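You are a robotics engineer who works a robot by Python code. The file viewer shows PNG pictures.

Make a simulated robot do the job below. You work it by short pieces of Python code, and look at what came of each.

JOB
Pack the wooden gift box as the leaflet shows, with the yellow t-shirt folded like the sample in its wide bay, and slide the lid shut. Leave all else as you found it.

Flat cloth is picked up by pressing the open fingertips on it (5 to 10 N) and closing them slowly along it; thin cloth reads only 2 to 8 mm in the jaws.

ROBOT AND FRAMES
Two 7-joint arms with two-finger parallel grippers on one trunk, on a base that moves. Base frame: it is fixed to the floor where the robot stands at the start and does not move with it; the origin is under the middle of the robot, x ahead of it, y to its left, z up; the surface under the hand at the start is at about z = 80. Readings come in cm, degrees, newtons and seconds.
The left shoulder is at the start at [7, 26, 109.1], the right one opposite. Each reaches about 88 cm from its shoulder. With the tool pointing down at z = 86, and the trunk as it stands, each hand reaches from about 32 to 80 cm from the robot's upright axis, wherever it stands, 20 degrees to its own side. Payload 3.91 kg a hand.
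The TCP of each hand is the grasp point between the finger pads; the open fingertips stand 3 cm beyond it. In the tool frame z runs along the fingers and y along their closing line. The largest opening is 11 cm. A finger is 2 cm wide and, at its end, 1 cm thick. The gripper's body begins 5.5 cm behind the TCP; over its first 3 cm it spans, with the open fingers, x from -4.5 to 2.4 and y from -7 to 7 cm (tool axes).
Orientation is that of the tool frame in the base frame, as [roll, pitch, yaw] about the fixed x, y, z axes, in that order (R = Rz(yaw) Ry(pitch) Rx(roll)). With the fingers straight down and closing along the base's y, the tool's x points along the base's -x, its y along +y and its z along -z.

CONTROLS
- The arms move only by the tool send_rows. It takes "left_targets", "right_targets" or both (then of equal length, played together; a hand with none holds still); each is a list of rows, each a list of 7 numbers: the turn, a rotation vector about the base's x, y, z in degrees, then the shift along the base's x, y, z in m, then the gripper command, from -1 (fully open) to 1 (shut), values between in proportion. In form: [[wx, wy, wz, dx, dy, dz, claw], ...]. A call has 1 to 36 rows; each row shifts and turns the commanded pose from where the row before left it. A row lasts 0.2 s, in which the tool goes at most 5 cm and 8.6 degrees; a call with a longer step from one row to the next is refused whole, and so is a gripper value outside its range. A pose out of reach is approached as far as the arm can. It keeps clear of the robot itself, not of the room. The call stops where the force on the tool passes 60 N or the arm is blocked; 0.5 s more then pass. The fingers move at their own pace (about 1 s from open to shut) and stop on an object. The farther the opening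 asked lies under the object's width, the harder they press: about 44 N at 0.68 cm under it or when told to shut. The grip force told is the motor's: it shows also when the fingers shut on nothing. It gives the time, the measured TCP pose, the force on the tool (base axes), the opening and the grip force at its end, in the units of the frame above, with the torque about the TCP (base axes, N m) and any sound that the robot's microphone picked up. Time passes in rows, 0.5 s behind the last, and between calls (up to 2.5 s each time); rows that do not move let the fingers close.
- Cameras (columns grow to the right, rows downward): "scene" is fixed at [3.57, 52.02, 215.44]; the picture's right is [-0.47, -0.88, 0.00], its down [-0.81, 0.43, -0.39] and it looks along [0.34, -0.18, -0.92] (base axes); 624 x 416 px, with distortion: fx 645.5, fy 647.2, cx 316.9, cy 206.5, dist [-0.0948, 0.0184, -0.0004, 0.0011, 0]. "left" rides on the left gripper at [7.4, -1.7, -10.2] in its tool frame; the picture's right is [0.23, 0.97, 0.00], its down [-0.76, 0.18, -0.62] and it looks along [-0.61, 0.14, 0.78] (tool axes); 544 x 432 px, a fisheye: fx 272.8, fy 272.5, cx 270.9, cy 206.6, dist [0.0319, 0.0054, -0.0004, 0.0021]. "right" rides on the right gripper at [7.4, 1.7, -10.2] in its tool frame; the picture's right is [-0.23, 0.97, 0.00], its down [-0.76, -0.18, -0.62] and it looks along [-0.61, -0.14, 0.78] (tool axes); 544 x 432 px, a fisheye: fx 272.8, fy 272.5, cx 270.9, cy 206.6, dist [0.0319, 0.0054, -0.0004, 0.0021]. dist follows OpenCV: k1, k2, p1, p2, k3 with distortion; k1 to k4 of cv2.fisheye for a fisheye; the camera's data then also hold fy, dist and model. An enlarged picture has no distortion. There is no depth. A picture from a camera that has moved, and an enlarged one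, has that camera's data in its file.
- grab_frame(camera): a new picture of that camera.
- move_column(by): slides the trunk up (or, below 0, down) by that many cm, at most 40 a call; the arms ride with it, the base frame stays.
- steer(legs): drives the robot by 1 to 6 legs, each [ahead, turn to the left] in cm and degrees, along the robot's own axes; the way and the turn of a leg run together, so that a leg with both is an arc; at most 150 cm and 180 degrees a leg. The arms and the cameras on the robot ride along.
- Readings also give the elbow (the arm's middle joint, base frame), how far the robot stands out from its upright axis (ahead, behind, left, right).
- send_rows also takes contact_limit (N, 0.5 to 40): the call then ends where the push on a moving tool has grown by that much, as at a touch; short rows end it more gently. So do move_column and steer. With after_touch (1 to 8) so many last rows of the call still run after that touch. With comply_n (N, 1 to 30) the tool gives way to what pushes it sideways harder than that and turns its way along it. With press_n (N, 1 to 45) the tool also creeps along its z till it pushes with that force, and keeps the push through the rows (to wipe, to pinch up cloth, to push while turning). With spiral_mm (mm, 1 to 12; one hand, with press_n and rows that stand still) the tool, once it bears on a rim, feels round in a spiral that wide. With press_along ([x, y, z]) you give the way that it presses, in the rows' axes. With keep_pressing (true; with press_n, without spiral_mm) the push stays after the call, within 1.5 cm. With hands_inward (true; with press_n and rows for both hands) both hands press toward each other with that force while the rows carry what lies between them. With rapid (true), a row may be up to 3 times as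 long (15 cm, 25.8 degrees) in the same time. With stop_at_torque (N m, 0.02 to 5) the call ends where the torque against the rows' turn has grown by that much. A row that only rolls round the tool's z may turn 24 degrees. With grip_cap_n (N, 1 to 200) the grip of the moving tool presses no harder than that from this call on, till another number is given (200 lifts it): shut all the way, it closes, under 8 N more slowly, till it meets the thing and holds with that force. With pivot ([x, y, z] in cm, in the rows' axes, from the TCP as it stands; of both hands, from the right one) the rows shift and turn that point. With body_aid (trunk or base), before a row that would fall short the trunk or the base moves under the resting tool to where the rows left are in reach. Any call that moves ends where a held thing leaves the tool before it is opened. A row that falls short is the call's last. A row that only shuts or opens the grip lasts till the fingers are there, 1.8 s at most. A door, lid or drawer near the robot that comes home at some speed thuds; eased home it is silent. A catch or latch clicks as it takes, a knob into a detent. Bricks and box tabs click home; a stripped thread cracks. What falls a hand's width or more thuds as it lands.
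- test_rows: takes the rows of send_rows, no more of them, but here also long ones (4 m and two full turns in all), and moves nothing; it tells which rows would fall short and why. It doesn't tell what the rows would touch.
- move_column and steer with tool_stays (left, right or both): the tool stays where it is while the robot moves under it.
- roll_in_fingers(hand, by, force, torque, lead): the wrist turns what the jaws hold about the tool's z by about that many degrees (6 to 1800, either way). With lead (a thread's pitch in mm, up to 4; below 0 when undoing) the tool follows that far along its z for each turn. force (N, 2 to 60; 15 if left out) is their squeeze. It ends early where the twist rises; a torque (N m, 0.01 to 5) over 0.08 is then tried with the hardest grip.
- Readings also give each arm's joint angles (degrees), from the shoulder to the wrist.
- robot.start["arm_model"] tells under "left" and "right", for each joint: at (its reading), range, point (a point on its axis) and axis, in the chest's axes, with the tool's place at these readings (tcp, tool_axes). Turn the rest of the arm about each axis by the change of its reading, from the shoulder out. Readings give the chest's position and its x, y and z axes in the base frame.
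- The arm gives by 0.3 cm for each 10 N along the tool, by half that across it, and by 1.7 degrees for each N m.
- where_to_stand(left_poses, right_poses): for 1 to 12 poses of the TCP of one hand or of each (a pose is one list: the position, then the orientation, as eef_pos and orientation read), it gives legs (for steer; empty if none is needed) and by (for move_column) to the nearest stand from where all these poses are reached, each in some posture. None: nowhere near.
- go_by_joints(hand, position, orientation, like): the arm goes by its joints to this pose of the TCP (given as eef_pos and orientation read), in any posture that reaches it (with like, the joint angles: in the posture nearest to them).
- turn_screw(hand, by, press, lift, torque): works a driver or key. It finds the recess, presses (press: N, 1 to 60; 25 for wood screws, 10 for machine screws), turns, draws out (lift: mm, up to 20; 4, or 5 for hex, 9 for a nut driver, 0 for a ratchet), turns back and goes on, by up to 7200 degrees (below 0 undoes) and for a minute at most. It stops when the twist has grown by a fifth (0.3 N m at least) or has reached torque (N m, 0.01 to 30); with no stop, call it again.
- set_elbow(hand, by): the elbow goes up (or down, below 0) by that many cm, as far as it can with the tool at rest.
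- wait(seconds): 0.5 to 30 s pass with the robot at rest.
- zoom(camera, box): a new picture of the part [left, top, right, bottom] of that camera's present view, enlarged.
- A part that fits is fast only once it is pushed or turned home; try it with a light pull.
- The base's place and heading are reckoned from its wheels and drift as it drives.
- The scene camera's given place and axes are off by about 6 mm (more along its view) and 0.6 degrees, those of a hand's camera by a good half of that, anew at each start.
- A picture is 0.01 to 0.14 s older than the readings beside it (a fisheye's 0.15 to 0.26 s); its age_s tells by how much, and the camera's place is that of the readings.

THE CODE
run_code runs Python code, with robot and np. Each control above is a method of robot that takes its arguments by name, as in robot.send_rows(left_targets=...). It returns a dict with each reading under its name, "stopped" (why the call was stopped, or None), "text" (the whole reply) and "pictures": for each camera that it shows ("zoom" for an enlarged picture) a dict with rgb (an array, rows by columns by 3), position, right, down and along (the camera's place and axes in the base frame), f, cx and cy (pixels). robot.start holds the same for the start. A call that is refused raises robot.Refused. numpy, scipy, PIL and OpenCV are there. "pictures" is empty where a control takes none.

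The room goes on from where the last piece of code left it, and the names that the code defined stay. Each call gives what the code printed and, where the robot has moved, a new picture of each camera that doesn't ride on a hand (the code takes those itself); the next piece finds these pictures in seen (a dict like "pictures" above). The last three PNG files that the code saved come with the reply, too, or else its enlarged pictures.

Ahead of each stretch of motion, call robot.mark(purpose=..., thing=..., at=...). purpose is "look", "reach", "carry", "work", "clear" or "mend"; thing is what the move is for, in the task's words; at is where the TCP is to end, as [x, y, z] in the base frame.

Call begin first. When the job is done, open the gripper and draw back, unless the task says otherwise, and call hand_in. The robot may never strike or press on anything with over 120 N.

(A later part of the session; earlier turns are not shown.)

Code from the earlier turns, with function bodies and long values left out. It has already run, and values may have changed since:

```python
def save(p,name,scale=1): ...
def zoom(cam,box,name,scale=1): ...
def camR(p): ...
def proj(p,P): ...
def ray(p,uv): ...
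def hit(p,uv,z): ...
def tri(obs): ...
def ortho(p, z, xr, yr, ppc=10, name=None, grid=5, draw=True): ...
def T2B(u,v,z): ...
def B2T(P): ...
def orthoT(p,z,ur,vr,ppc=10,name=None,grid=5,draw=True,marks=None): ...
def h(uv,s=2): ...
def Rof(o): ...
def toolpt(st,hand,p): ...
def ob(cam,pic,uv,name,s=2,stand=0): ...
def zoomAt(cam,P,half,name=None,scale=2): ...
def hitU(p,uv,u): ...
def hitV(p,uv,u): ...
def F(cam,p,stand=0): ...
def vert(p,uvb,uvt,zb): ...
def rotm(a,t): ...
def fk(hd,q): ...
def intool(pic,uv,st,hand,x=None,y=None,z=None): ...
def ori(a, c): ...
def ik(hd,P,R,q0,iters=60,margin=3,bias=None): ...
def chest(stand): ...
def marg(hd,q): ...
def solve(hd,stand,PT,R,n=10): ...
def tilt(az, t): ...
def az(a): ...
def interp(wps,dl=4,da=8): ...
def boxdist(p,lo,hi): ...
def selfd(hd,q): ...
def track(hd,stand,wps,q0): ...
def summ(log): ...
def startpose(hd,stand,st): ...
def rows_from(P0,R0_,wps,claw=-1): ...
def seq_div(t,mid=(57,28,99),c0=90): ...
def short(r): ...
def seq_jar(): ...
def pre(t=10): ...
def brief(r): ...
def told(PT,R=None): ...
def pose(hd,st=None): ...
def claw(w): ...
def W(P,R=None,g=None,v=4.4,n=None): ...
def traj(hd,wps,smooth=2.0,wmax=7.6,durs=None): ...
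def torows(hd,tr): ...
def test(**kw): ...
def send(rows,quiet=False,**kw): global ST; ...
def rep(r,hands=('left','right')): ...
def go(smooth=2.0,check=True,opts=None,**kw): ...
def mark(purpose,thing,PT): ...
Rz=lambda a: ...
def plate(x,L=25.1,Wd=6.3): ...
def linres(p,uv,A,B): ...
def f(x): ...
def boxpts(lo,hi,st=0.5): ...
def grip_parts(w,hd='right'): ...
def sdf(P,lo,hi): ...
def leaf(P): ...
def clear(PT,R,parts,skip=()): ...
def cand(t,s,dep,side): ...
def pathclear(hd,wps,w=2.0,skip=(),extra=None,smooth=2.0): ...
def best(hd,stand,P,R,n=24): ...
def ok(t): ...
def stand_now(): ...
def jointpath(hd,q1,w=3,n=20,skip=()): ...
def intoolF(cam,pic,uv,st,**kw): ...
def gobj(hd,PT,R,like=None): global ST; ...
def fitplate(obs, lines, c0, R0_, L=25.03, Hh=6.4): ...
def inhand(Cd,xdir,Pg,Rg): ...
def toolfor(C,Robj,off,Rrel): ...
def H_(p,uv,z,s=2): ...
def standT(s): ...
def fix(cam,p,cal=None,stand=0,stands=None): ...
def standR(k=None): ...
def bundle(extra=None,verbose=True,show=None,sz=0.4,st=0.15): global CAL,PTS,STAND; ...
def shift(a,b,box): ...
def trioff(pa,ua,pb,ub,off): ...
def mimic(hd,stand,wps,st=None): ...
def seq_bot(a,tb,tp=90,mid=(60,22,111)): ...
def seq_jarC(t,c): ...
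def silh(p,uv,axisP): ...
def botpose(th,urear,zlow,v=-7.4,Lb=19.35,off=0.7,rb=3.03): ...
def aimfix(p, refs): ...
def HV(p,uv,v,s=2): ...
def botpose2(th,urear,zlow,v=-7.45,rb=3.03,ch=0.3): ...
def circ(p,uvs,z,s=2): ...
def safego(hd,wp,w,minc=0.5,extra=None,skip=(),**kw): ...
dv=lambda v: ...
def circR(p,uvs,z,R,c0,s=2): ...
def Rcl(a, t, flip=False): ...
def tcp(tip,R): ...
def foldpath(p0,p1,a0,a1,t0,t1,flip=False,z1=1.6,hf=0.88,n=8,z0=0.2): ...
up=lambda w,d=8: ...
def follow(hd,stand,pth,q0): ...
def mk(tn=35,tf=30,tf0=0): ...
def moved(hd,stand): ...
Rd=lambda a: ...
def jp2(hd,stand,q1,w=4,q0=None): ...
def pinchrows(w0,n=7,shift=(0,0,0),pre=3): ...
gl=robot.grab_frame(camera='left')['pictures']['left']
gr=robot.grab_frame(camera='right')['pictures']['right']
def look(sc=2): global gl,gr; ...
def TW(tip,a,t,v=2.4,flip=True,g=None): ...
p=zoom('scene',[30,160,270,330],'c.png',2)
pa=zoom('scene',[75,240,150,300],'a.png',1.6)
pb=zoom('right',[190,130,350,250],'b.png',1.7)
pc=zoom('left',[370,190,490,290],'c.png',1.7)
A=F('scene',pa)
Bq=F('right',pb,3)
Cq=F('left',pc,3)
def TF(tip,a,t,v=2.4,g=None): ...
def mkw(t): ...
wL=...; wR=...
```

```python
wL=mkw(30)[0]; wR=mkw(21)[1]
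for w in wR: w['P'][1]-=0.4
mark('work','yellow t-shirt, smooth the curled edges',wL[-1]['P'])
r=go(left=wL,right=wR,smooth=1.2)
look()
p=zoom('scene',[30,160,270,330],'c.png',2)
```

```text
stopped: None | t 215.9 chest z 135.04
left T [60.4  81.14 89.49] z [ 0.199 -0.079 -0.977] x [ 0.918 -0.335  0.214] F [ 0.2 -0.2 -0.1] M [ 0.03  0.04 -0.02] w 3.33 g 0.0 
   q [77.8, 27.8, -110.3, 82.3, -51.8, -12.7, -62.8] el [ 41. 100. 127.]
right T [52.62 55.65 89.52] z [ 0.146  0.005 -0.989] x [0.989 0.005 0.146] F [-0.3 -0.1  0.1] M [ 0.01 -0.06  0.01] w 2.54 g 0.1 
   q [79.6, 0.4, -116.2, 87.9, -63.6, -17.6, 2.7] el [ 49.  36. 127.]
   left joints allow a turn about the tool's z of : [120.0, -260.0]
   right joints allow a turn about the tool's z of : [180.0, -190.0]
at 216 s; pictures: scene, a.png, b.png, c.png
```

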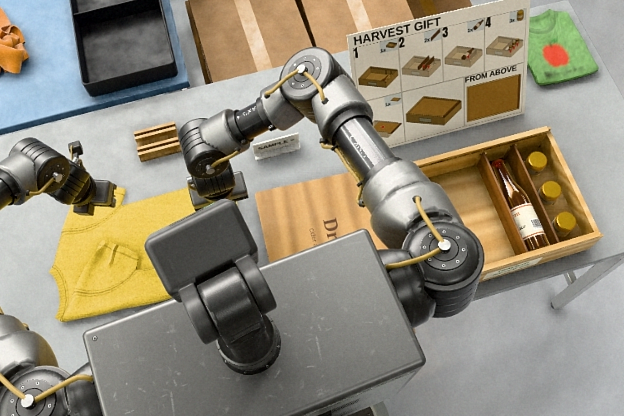

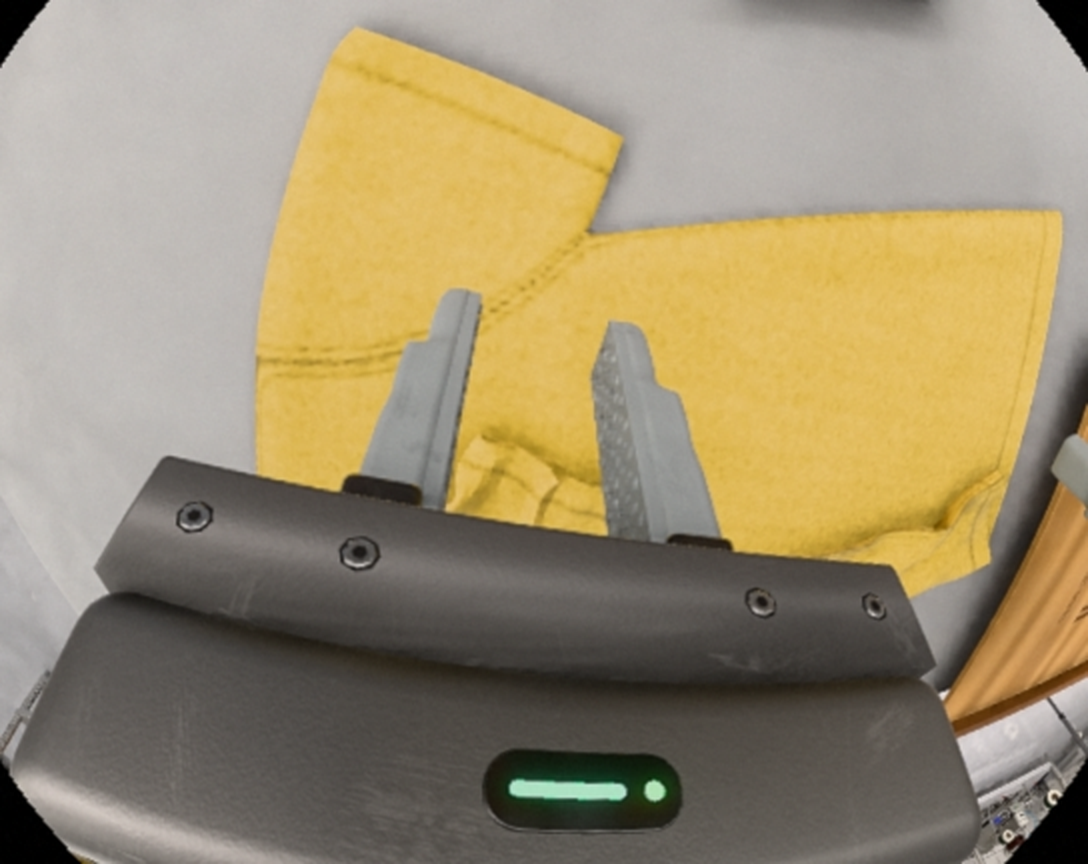

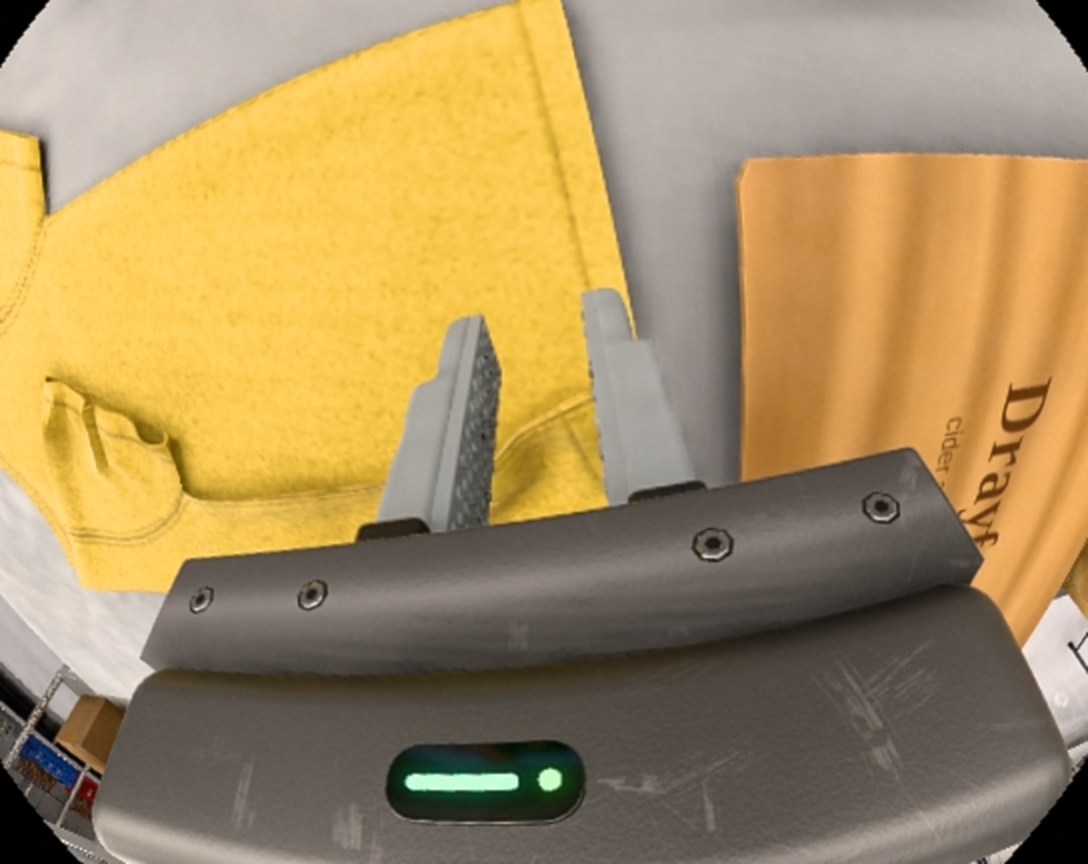

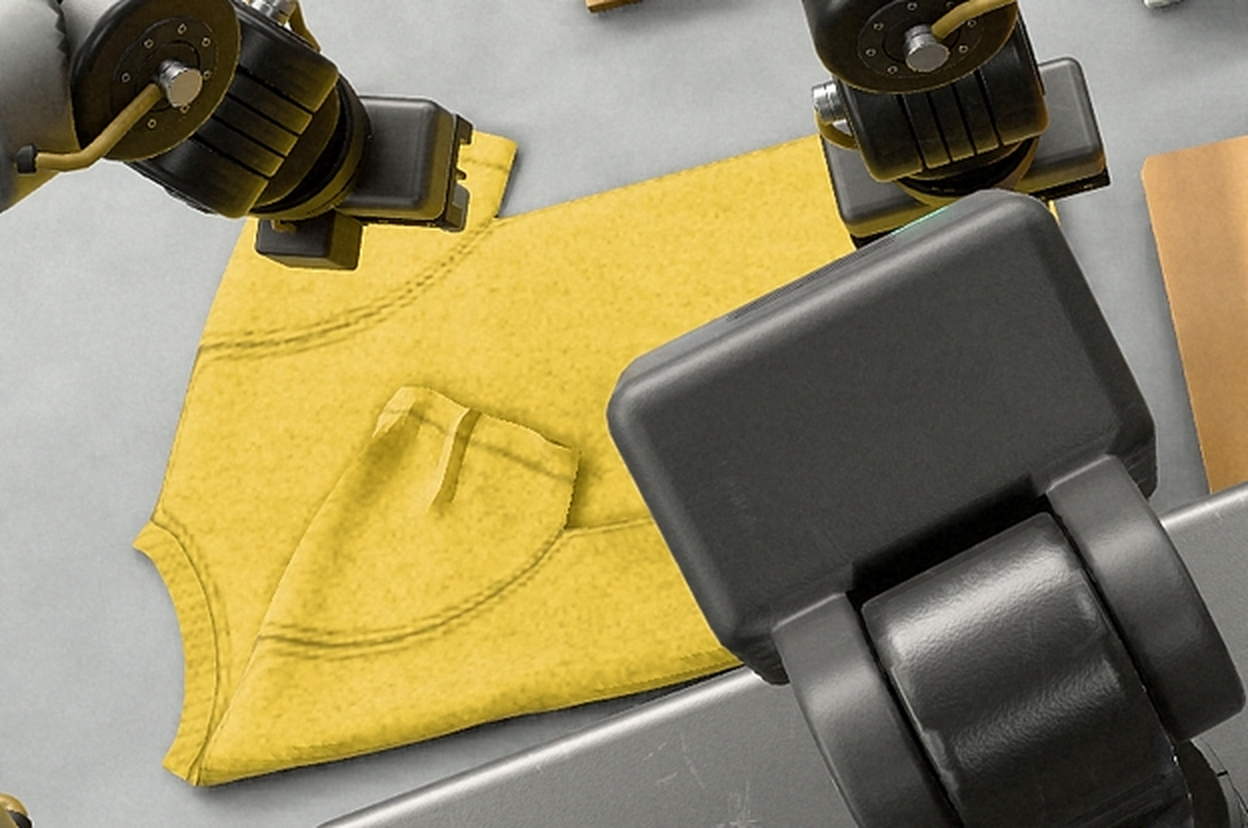

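```python
gL=F('left',gl,3); gR=F('right',gr,3)
for nm,g,uv in (('tip',gL,(356,27)),('s1',gL,(623,138)),('pit',gL,(588,234)),('hem',gL,(1060,211)),('near tip',F('scene',p),(405,388))): print(nm,B2T(hit(g,h(uv,2),80.5)).round(1))
s_=stand_now()
def farw(tl,tr):
    wL=[TF((68.7,82.9,84),-32,0),TF((68.7,82.9,80.5),-32,0),TF((65.5,83.1,84.3),-20,tl*0.4),TF((61.6,83.3,86.1),-10,tl*0.7),TF((57.3,83.5,86.4),2,tl*0.9),TF((53.8,83.5,85.2),10,tl),TF((51.7,83.3,83.6),14,tl),TF((49.3,83.3,82.6),16,tl)]
    wR=[TF((61.7,56.2,84),0,0),TF((61.7,57.8,80.5),0,0),TF((60.2,57.7,82.7),0,tr*0.4),TF((59,57.6,83.4),0,tr*0.7),TF((57.6,57.5,83.6),0,tr*0.9),TF((56.4,57.4,83.3),0,tr),TF((55.6,57.3,82.7),0,tr),TF((54.7,57.3,82.2),0,tr)]
    return wL,wR
for cz in (135,131,127):
  for tl in (45,35):
    wL,wR=farw(tl,tl+5); s=s_[:3]+(cz,)
    print(cz,tl,short(mimic('left',s,[(w['P'],w['R']) for w in wL]))[:110],'|',short(mimic('right',s,[(w['P'],w['R']) for w in wR]))[:110])
```

```text
tip [71.6 86.  80.5]
s1 [66.  77.  80.5]
pit [62.5 78.7 80.5]
hem [62.8 53.2 80.5]
near tip [55.6 83.9 80.5]
135 45 left hand would fall short: row 2 (row 2: joint 3 at its end (1 is at the shoulder); short by 1.8 cm and 0.0 d | every row is in reach
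135 35 left hand would fall short: row 2 (row 2: joint 3 at its end (1 is at the shoulder); short by 1.8 cm and 0.0 d | every row is in reach
131 45 every row is in reach | every row is in reach
131 35 every row is in reach | every row is in reach
127 45 every row is in reach | every row is in reach
127 35 every row is in reach | every row is in reach
at 216 s; pictures: scene
```

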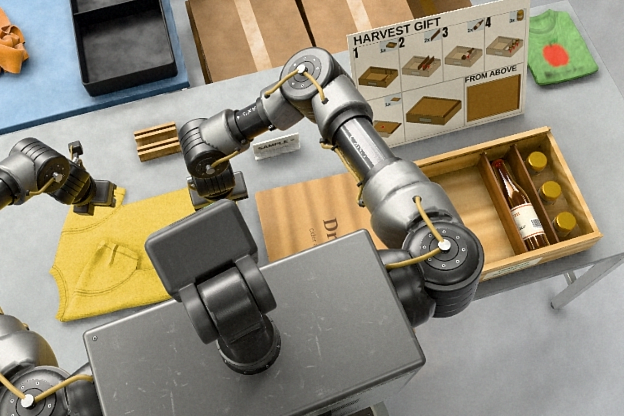

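```python
mark('reach','yellow t-shirt, far sleeve and hem corner',(68.5,83.6,83.1))
r=go(left=[W((68.4,83.6,88.2),Rd(-32),claw(4.3),v=3)],right=[W((61.6,56.3,88.2),Rd(0),claw(3.9),v=3)])
if r:
    ST=robot.move_column(by=-4.5); rep(ST)
    look()
```

```text
stopped: None | t 217.4 chest z 135.05
left T [68.42 83.63 88.28] z [-0.001  0.007 -1.   ] x [ 0.846 -0.533 -0.004] F [-0.1  0.1 -0.6] M [-0.02 -0.   -0.01] w 4.3 g 0.1 
   q [76.0, 2.3, -128.4, 25.4, -58.0, 26.4, -92.0] el [ 44.  84. 124.]
right T [61.57 56.25 88.25] z [-0.002  0.    -1.   ] x [ 1.    -0.    -0.002] F [-0.4  0.1  0. ] M [-0.04 -0.08  0.  ] w 3.74 g 0.0 
   q [78.1, -6.2, -118.4, 53.0, -61.2, 6.3, -20.8] el [ 48.  40. 126.]
   left joints allow a turn about the tool's z of : [100.0, -270.0]
   right joints allow a turn about the tool's z of : [280.0, -170.0]
stopped: None | t 218.6 chest z 130.5
left T [68.44 83.59 83.74] z [ 0.002  0.008 -1.   ] x [ 0.847 -0.532 -0.003] F [ 0.6  0.  -0.2] M [0.   0.09 0.  ] w 4.3 g 0.1 
   q [76.3, 2.4, -128.8, 26.2, -57.5, 26.3, -91.1] el [ 45.  84. 120.]
right T [61.66 56.29 83.8 ] z [-0.  0. -1.] x [ 1.    -0.002 -0.   ] F [-0.3 -0.2  0.1] M [ 0.03 -0.05  0.  ] w 3.74 g 0.1 
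   q [78.5, -6.4, -119.3, 53.2, -60.7, 6.9, -20.2] el [ 48.  40. 122.]
at 219 s; pictures: scene, a.png, b.png
```

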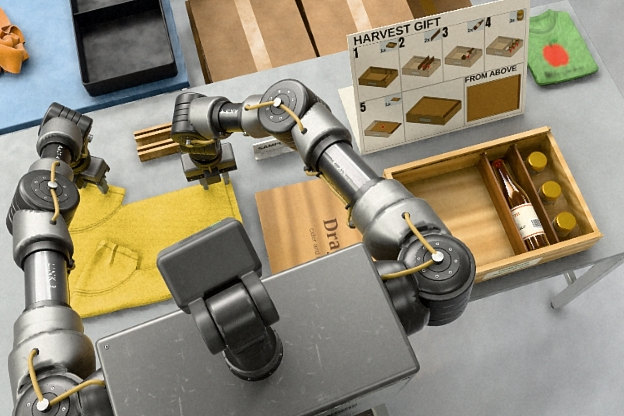

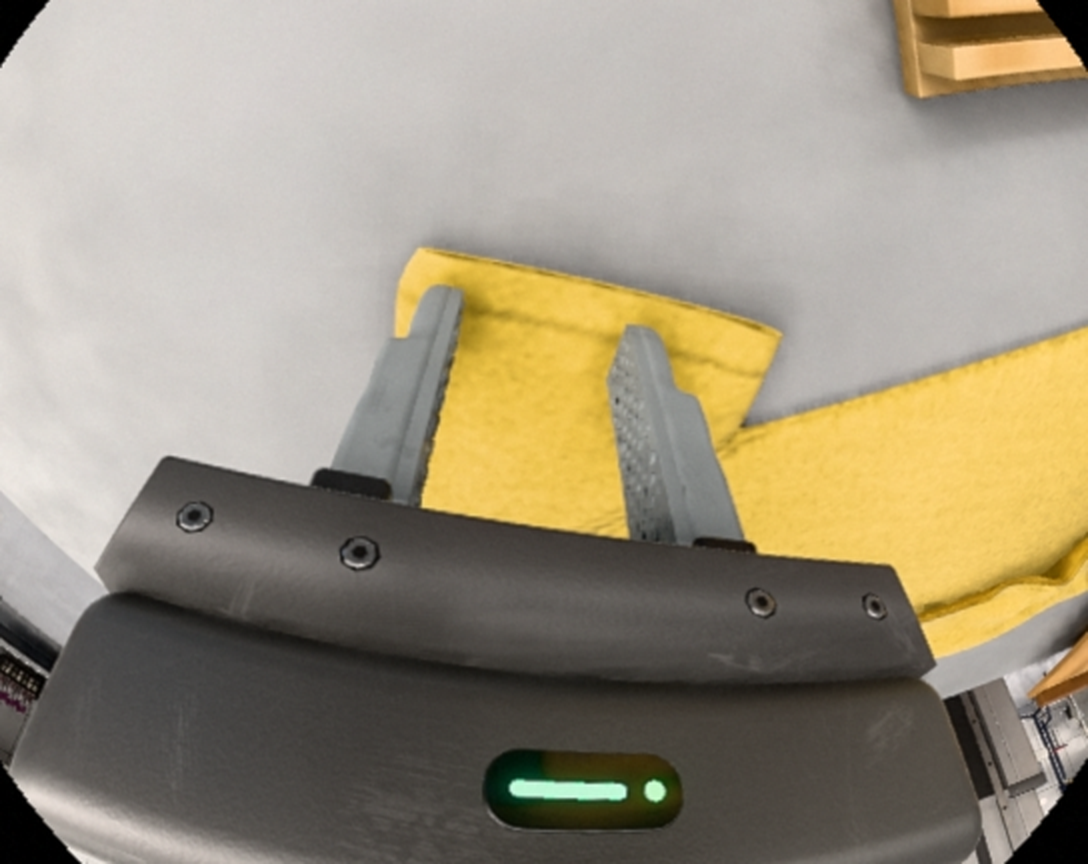

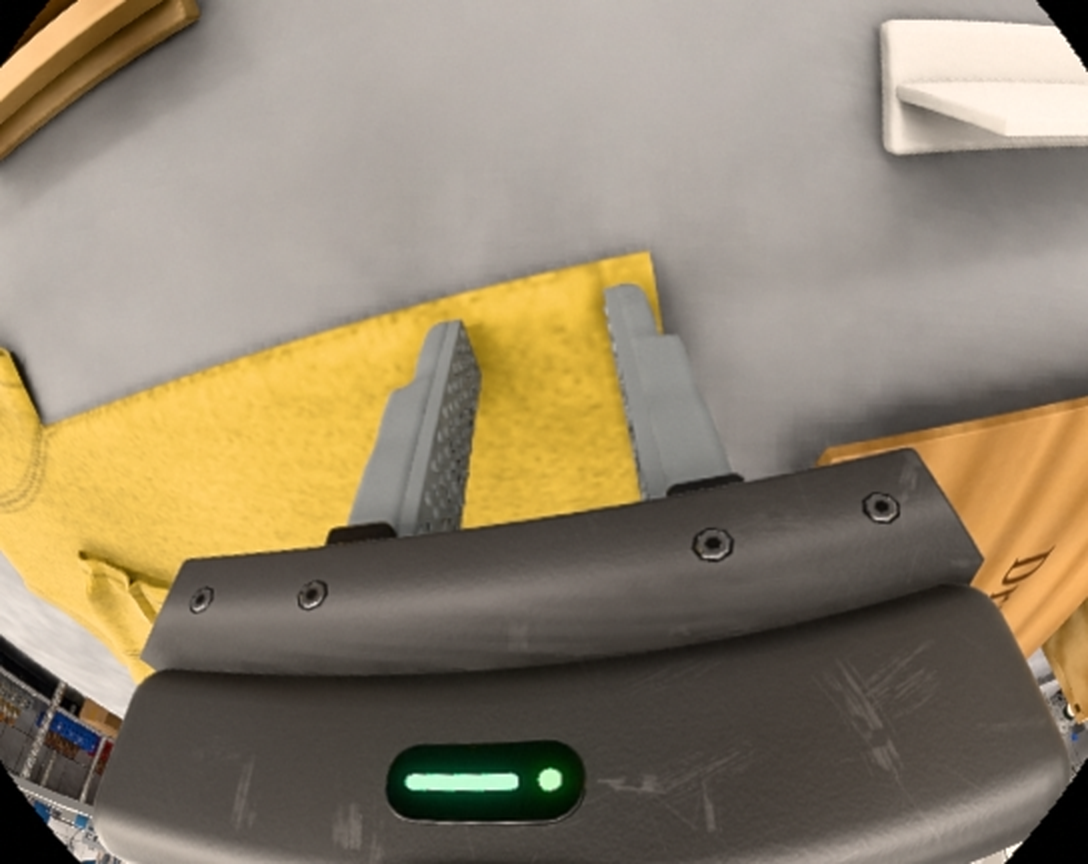

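```python
mark('work','yellow t-shirt, pinch far side',(68.5,83.6,83))
a=[[0,0,0]+dv((0.3,-0.2,-0.4))+[claw(4.3)]]; b=[[0,0,0]+dv((0.2,0,-0.45))+[claw(3.9)]]
r=send({'left':a+pinchrows(4.3,n=6,pre=6),'right':b+pinchrows(3.9,n=6,shift=(0,1.4,0),pre=6)},press_n=7)
look()
p=zoom('scene',[30,160,270,330],'c.png',2)
```

```text
stopped: None | t 222.0 chest z 130.5
left T [68.79 83.35 83.15] z [ 0.002  0.005 -1.   ] x [ 0.847 -0.532 -0.001] F [0.8 0.3 6.3] M [-0.04  0.    0.01] w 0.45 g 10.5 
   q [74.3, -0.8, -135.9, 19.8, -54.3, 33.7, -89.1] el [ 44.  82. 118.]
right T [61.84 57.63 83.12] z [ 0.003 -0.008 -1.   ] x [ 1.    -0.009  0.003] F [-0.7 -1.6  8.4] M [-0.09 -0.01  0.  ] w 0.48 g 13.1 
   q [77.0, -10.2, -120.8, 46.5, -60.8, 9.0, -21.6] el [ 47.  42. 121.]
   left_mean force : [-0.06, 0.32, 6.81]
   right_mean force : [-0.93, -1.07, 7.43]
   left joints allow a turn about the tool's z of : [100.0, -260.0]
   right joints allow a turn about the tool's z of : [290.0, -170.0]
at 222 s; pictures: scene, a.png, b.png, c.png
```

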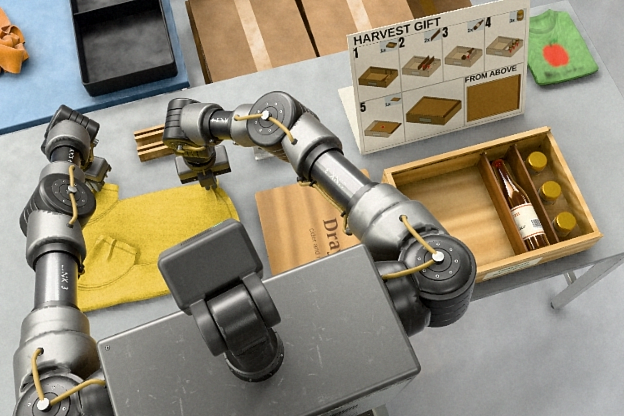

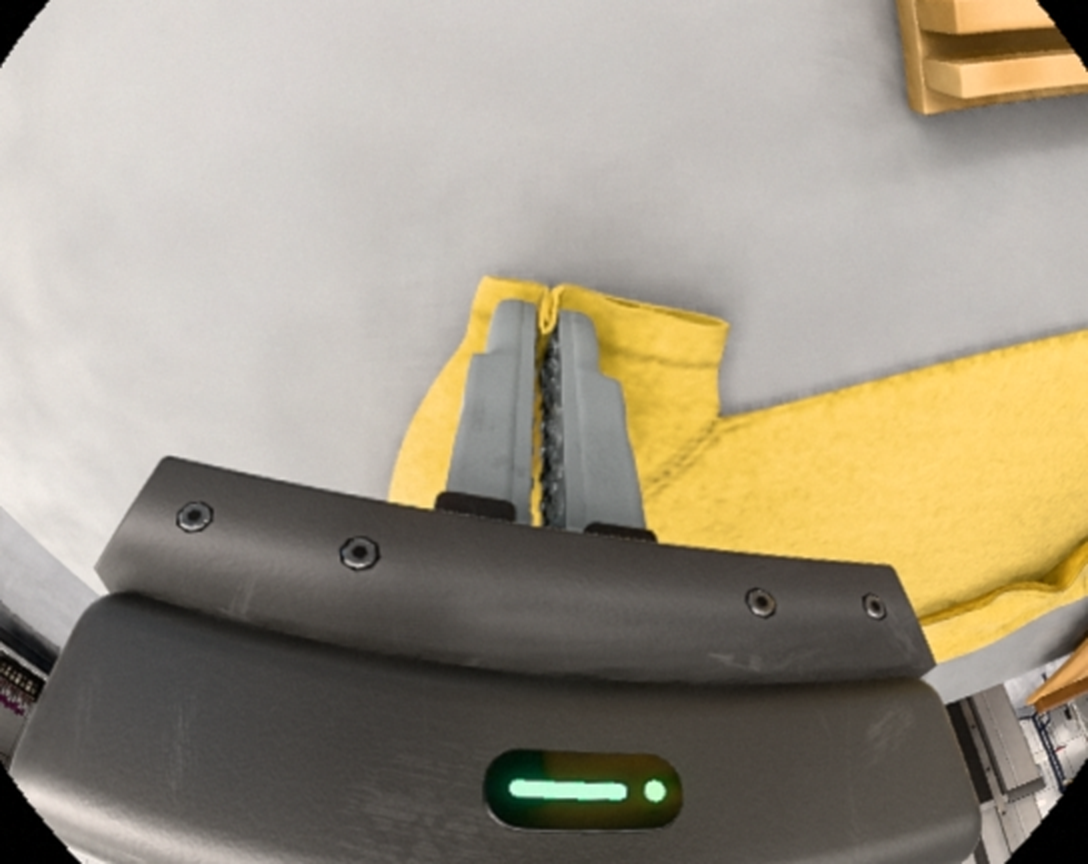

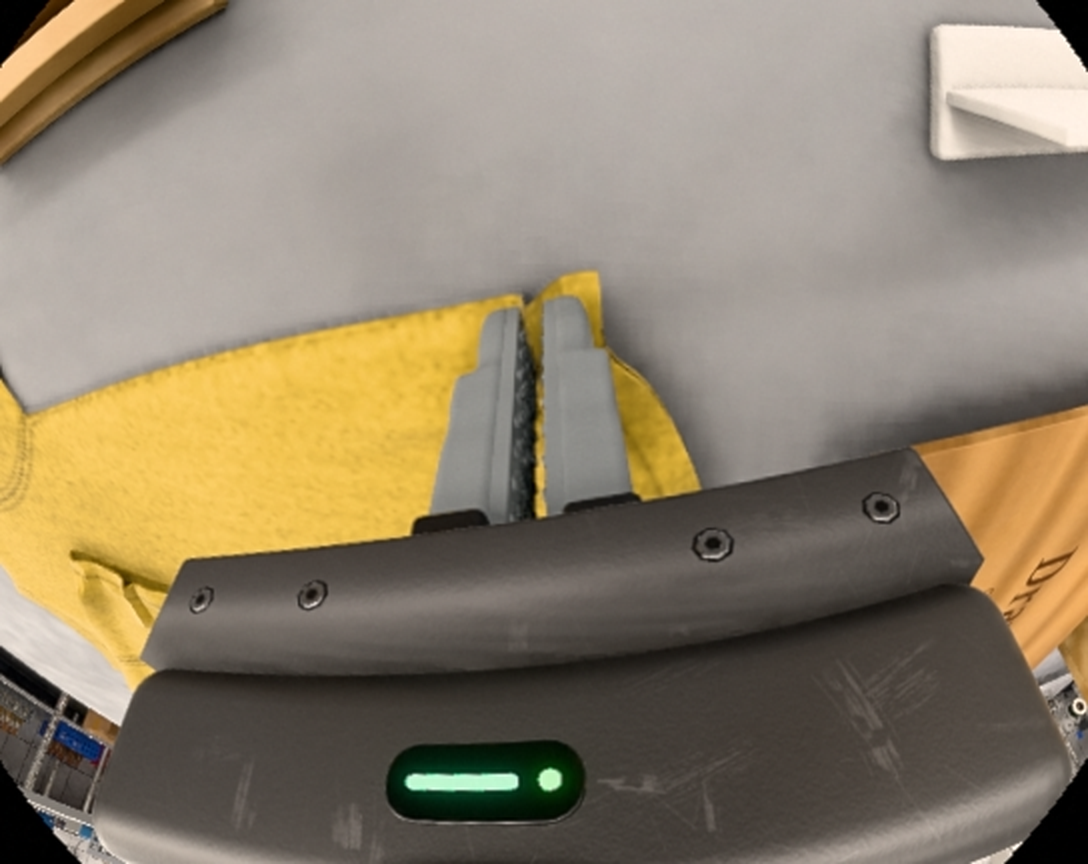

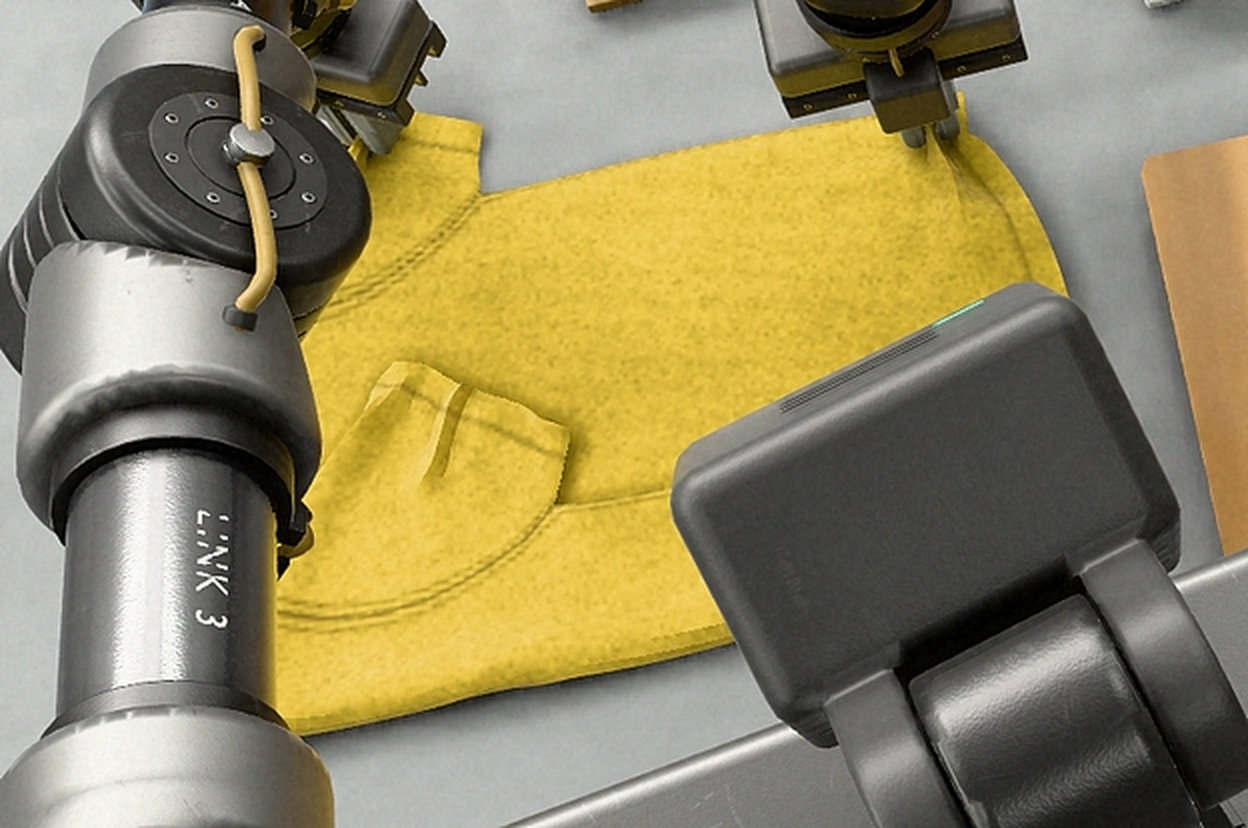

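```python
wL=[TF((65.3,83.5,84.7),-20,20),TF((61.3,83.7,86.5),-10,32),TF((56.8,83.9,86.7),2,41),TF((53.2,84,85.6),10,45),TF((50.9,83.9,83.9),15,46)]
wR=[TF((60.1,57.5,83.0),0,24),TF((58.8,57.3,83.7),0,36),TF((57.3,57.1,83.9),0,45),TF((56.0,57,83.5),0,50),TF((55.1,56.9,82.8),0,50)]
print(pathclear('right',wR,0.5),pathclear('left',wL,0.5))
mark('work','yellow t-shirt, fold far side',wL[-1]['P'])
r=go(left=wL,right=wR,smooth=1.5)
look()
p=zoom('scene',[30,160,270,330],'c.png',2)
```

```text
(10, [((0.49, 'fing', 'table'), 1), ((0.87, 'fing', 'table'), 2), ((1.43, 'fing', 'table'), 3)]) (13, [((0.68, 'fing', 'table'), 1), ((1.48, 'fing', 'table'), 2), ((2.61, 'fing', 'table'), 3)])
stopped: None | t 225.2 chest z 130.59
left T [49.11 83.48 85.29] z [ 0.695  0.183 -0.695] x [0.672 0.178 0.719] F [ 0.3 -0.6 -0.3] M [ 0.07  0.03 -0.01] w 0.42 g 9.5 
   q [65.7, 39.9, -127.4, 117.3, 11.1, -79.3, -66.0] el [ 33. 106. 116.]
right T [53.2  56.92 84.1 ] z [ 0.765  0.012 -0.644] x [0.644 0.004 0.765] F [0.  0.  0.7] M [ 0.02 -0.02  0.  ] w 0.48 g 13.4 
   q [72.2, -15.9, -133.2, 88.4, -83.1, -60.3, 41.6] el [ 45.  45. 118.]
   left joints allow a turn about the tool's z of : [210.0, -360.0]
   right joints allow a turn about the tool's z of : [130.0, -220.0]
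at 225 s; pictures: scene, a.png, b.png, c.png
```

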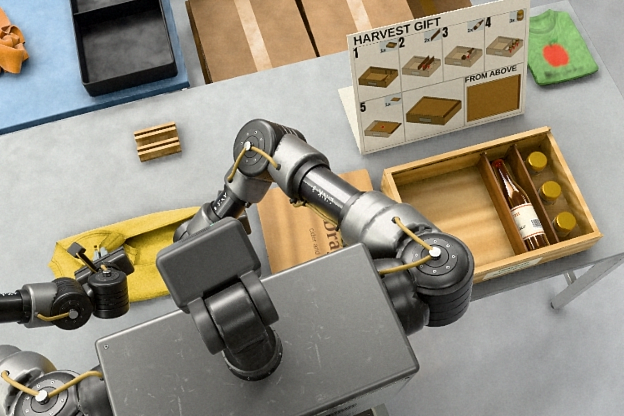

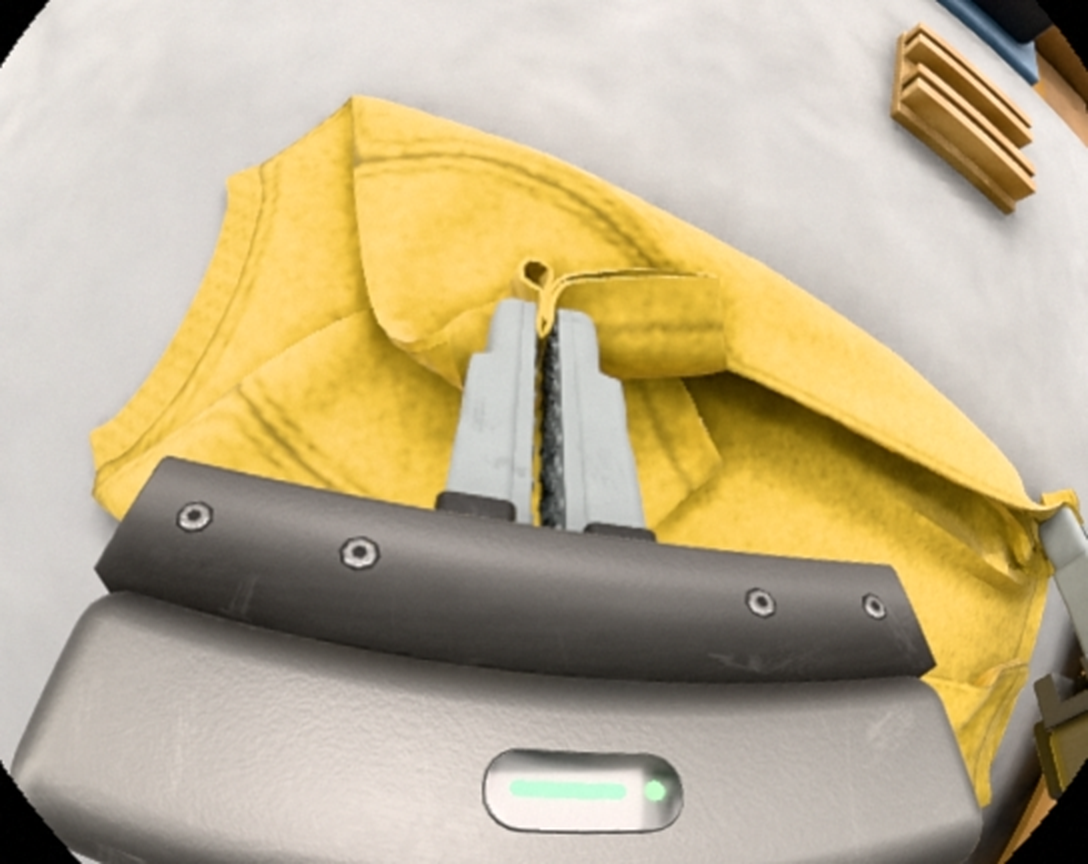

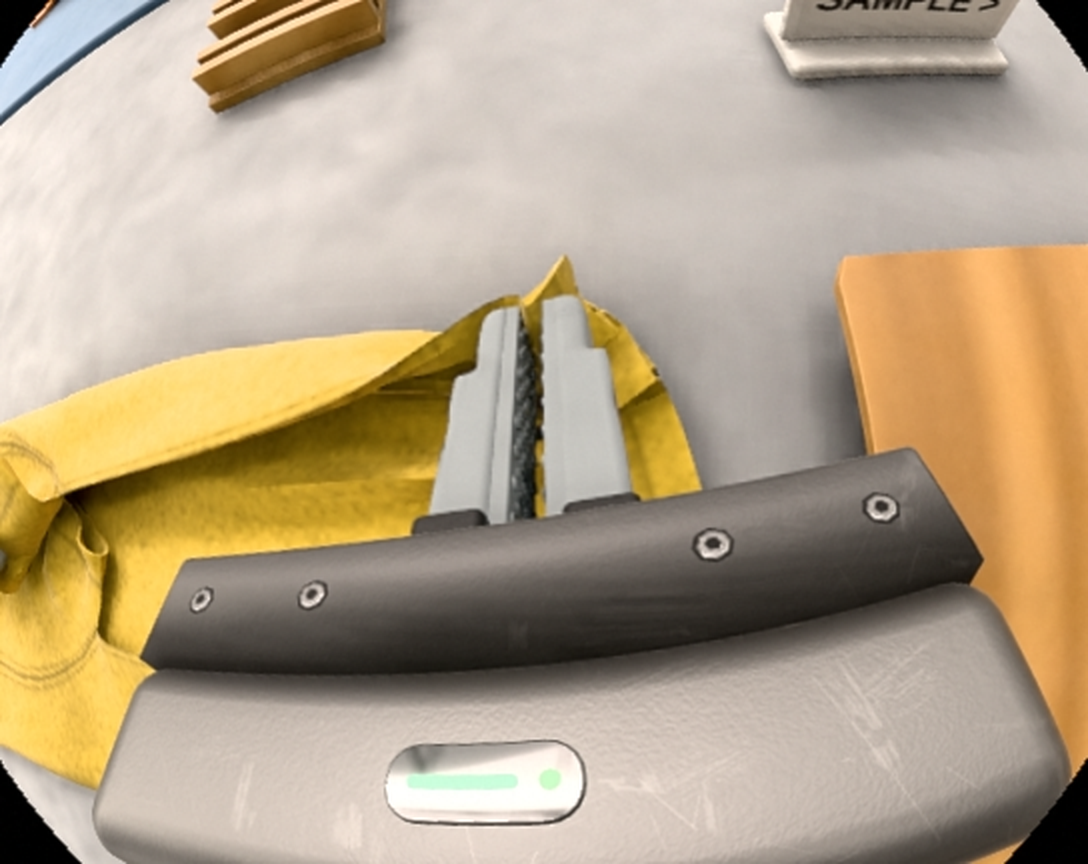

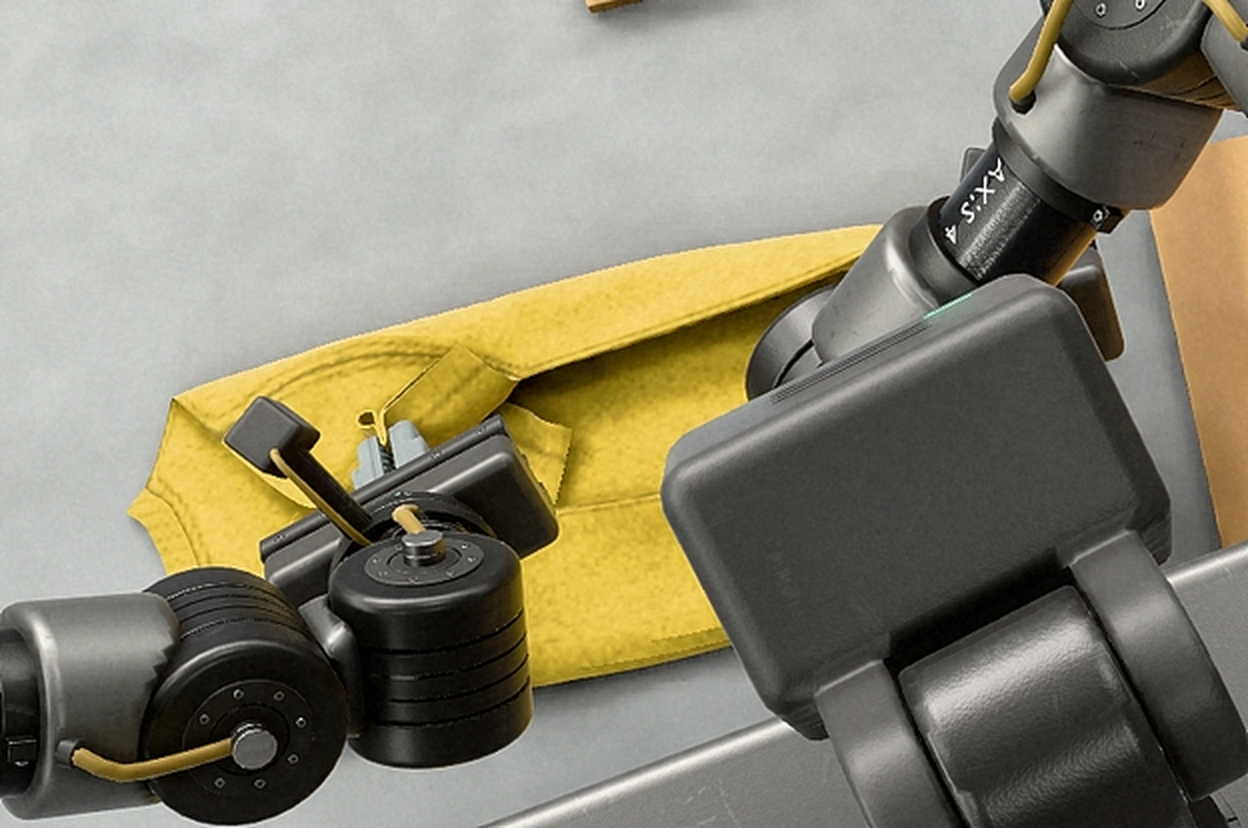

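```python
pz=F('scene',p); gL=F('left',gl,3); gR=F('right',gr,3)
for uv in ((130,512),(175,398),(330,343),(500,297),(680,255),(790,236),(880,225)): print('far',B2T(hit(pz,h(uv,2),81.2)).round(1))
for uv in ((540,686),(720,645)): print('near',B2T(hit(pz,h(uv,2),80.7)).round(1))
for uv in ((228,180),(353,97),(560,158),(750,260),(900,352),(92,435),(94,492),(985,802)): print('L',B2T(hit(gL,h(uv,2),81)).round(1))
for uv in ((0,425),(200,355),(400,330),(612,318),(665,385),(700,488)): print('R',B2T(hit(gR,h(uv,2),81.1)).round(1))
pb=zoom('right',[180,100,380,260],'a.png',1.7)
pc=zoom('left',[440,210,544,330],'b.png',1.7)
```

```text
far [52.8 96.7 81.2]
far [57.8 94.  81.2]
far [58.5 86.7 81.2]
far [58.5 78.7 81.2]
far [58.3 70.2 81.2]
far [57.7 65.  81.2]
far [57.1 60.8 81.2]
near [39.6 80.2 80.7]
near [39.2 72.1 80.7]
L [52.2 96.5 81. ]
L [57.1 94.1 81. ]
L [58.1 86.  81. ]
L [58. 78. 81.]
L [58.2 70.1 81. ]
L [42.1 96.6 81. ]
L [40.4 95.6 81. ]
L [40.4 52.5 81. ]
R [57.9 88.1 81.1]
R [58.  70.6 81.1]
R [56.9 61.7 81.1]
R [55.9 54.9 81.1]
R [53.6 53.8 81.1]
R [50.5 53.3 81.1]
at 225 s; pictures: a.png, b.png
```

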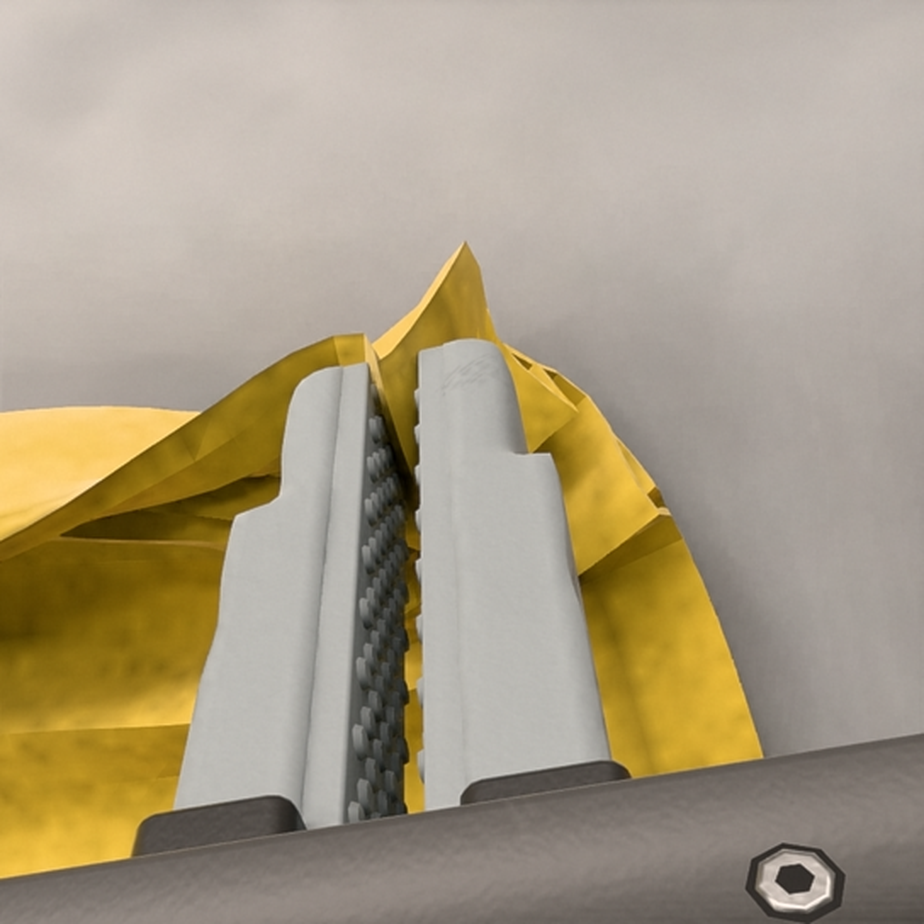

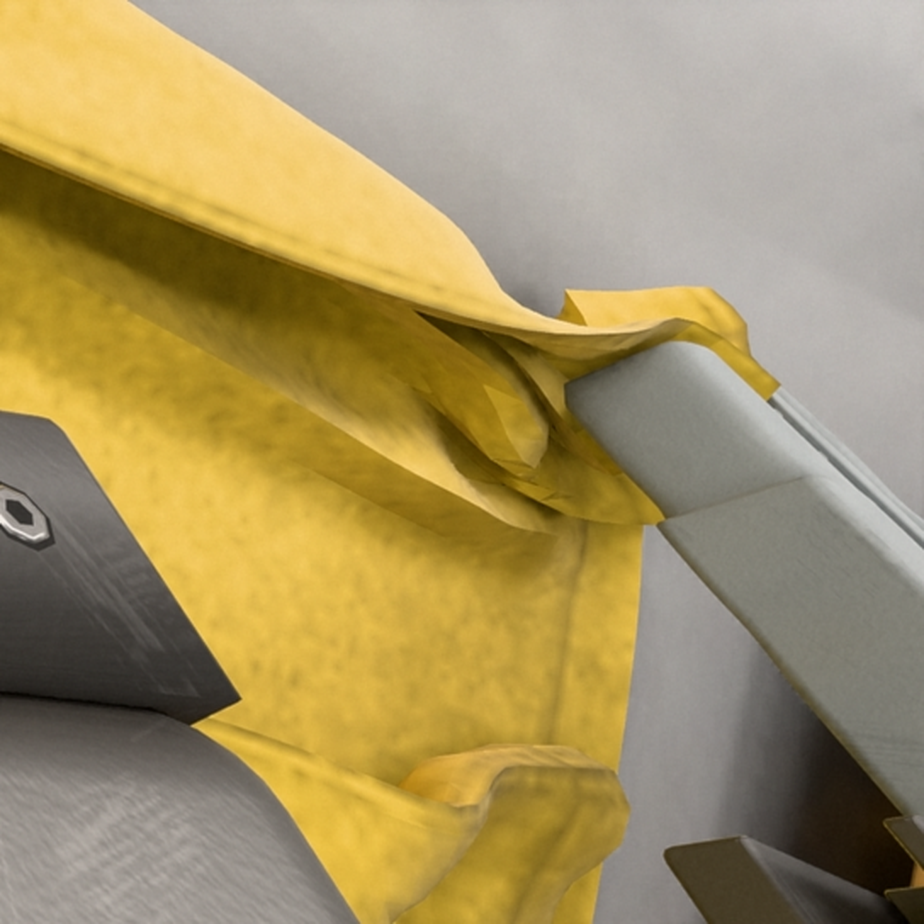

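```python
wL=[TF((48.0,83.7,83.3),16,46,v=1.2)]
wR=[TF((53.4,56.5,83.0),0,50,v=1.2)]
r=go(left=wL,right=wR,smooth=1.0)
look()
p=zoom('scene',[30,160,270,330],'c.png',2)
pz=F('scene',p)
```

```text
stopped: None | t 226.8 chest z 130.51
left T [46.25 83.25 85.12] z [ 0.691  0.193 -0.696] x [0.669 0.193 0.718] F [ 0.4 -0.6 -0.1] M [ 0.06  0.05 -0.03] w 0.42 g 9.5 
   q [72.6, 33.5, -142.7, 120.7, 15.3, -84.2, -55.5] el [ 37. 104. 118.]
right T [51.51 56.57 84.58] z [ 0.763 -0.003 -0.647] x [ 0.647 -0.     0.763] F [-0.1  0.1  0.6] M [ 0.01 -0.01  0.  ] w 0.48 g 12.8 
   q [76.1, -23.5, -142.7, 92.3, -83.6, -52.3, 55.2] el [ 44.  49. 120.]
   left joints allow a turn about the tool's z of : [170.0, -240.0]
   right joints allow a turn about the tool's z of : [110.0, -220.0]
at 227 s; pictures: scene, a.png, b.png, c.png
```

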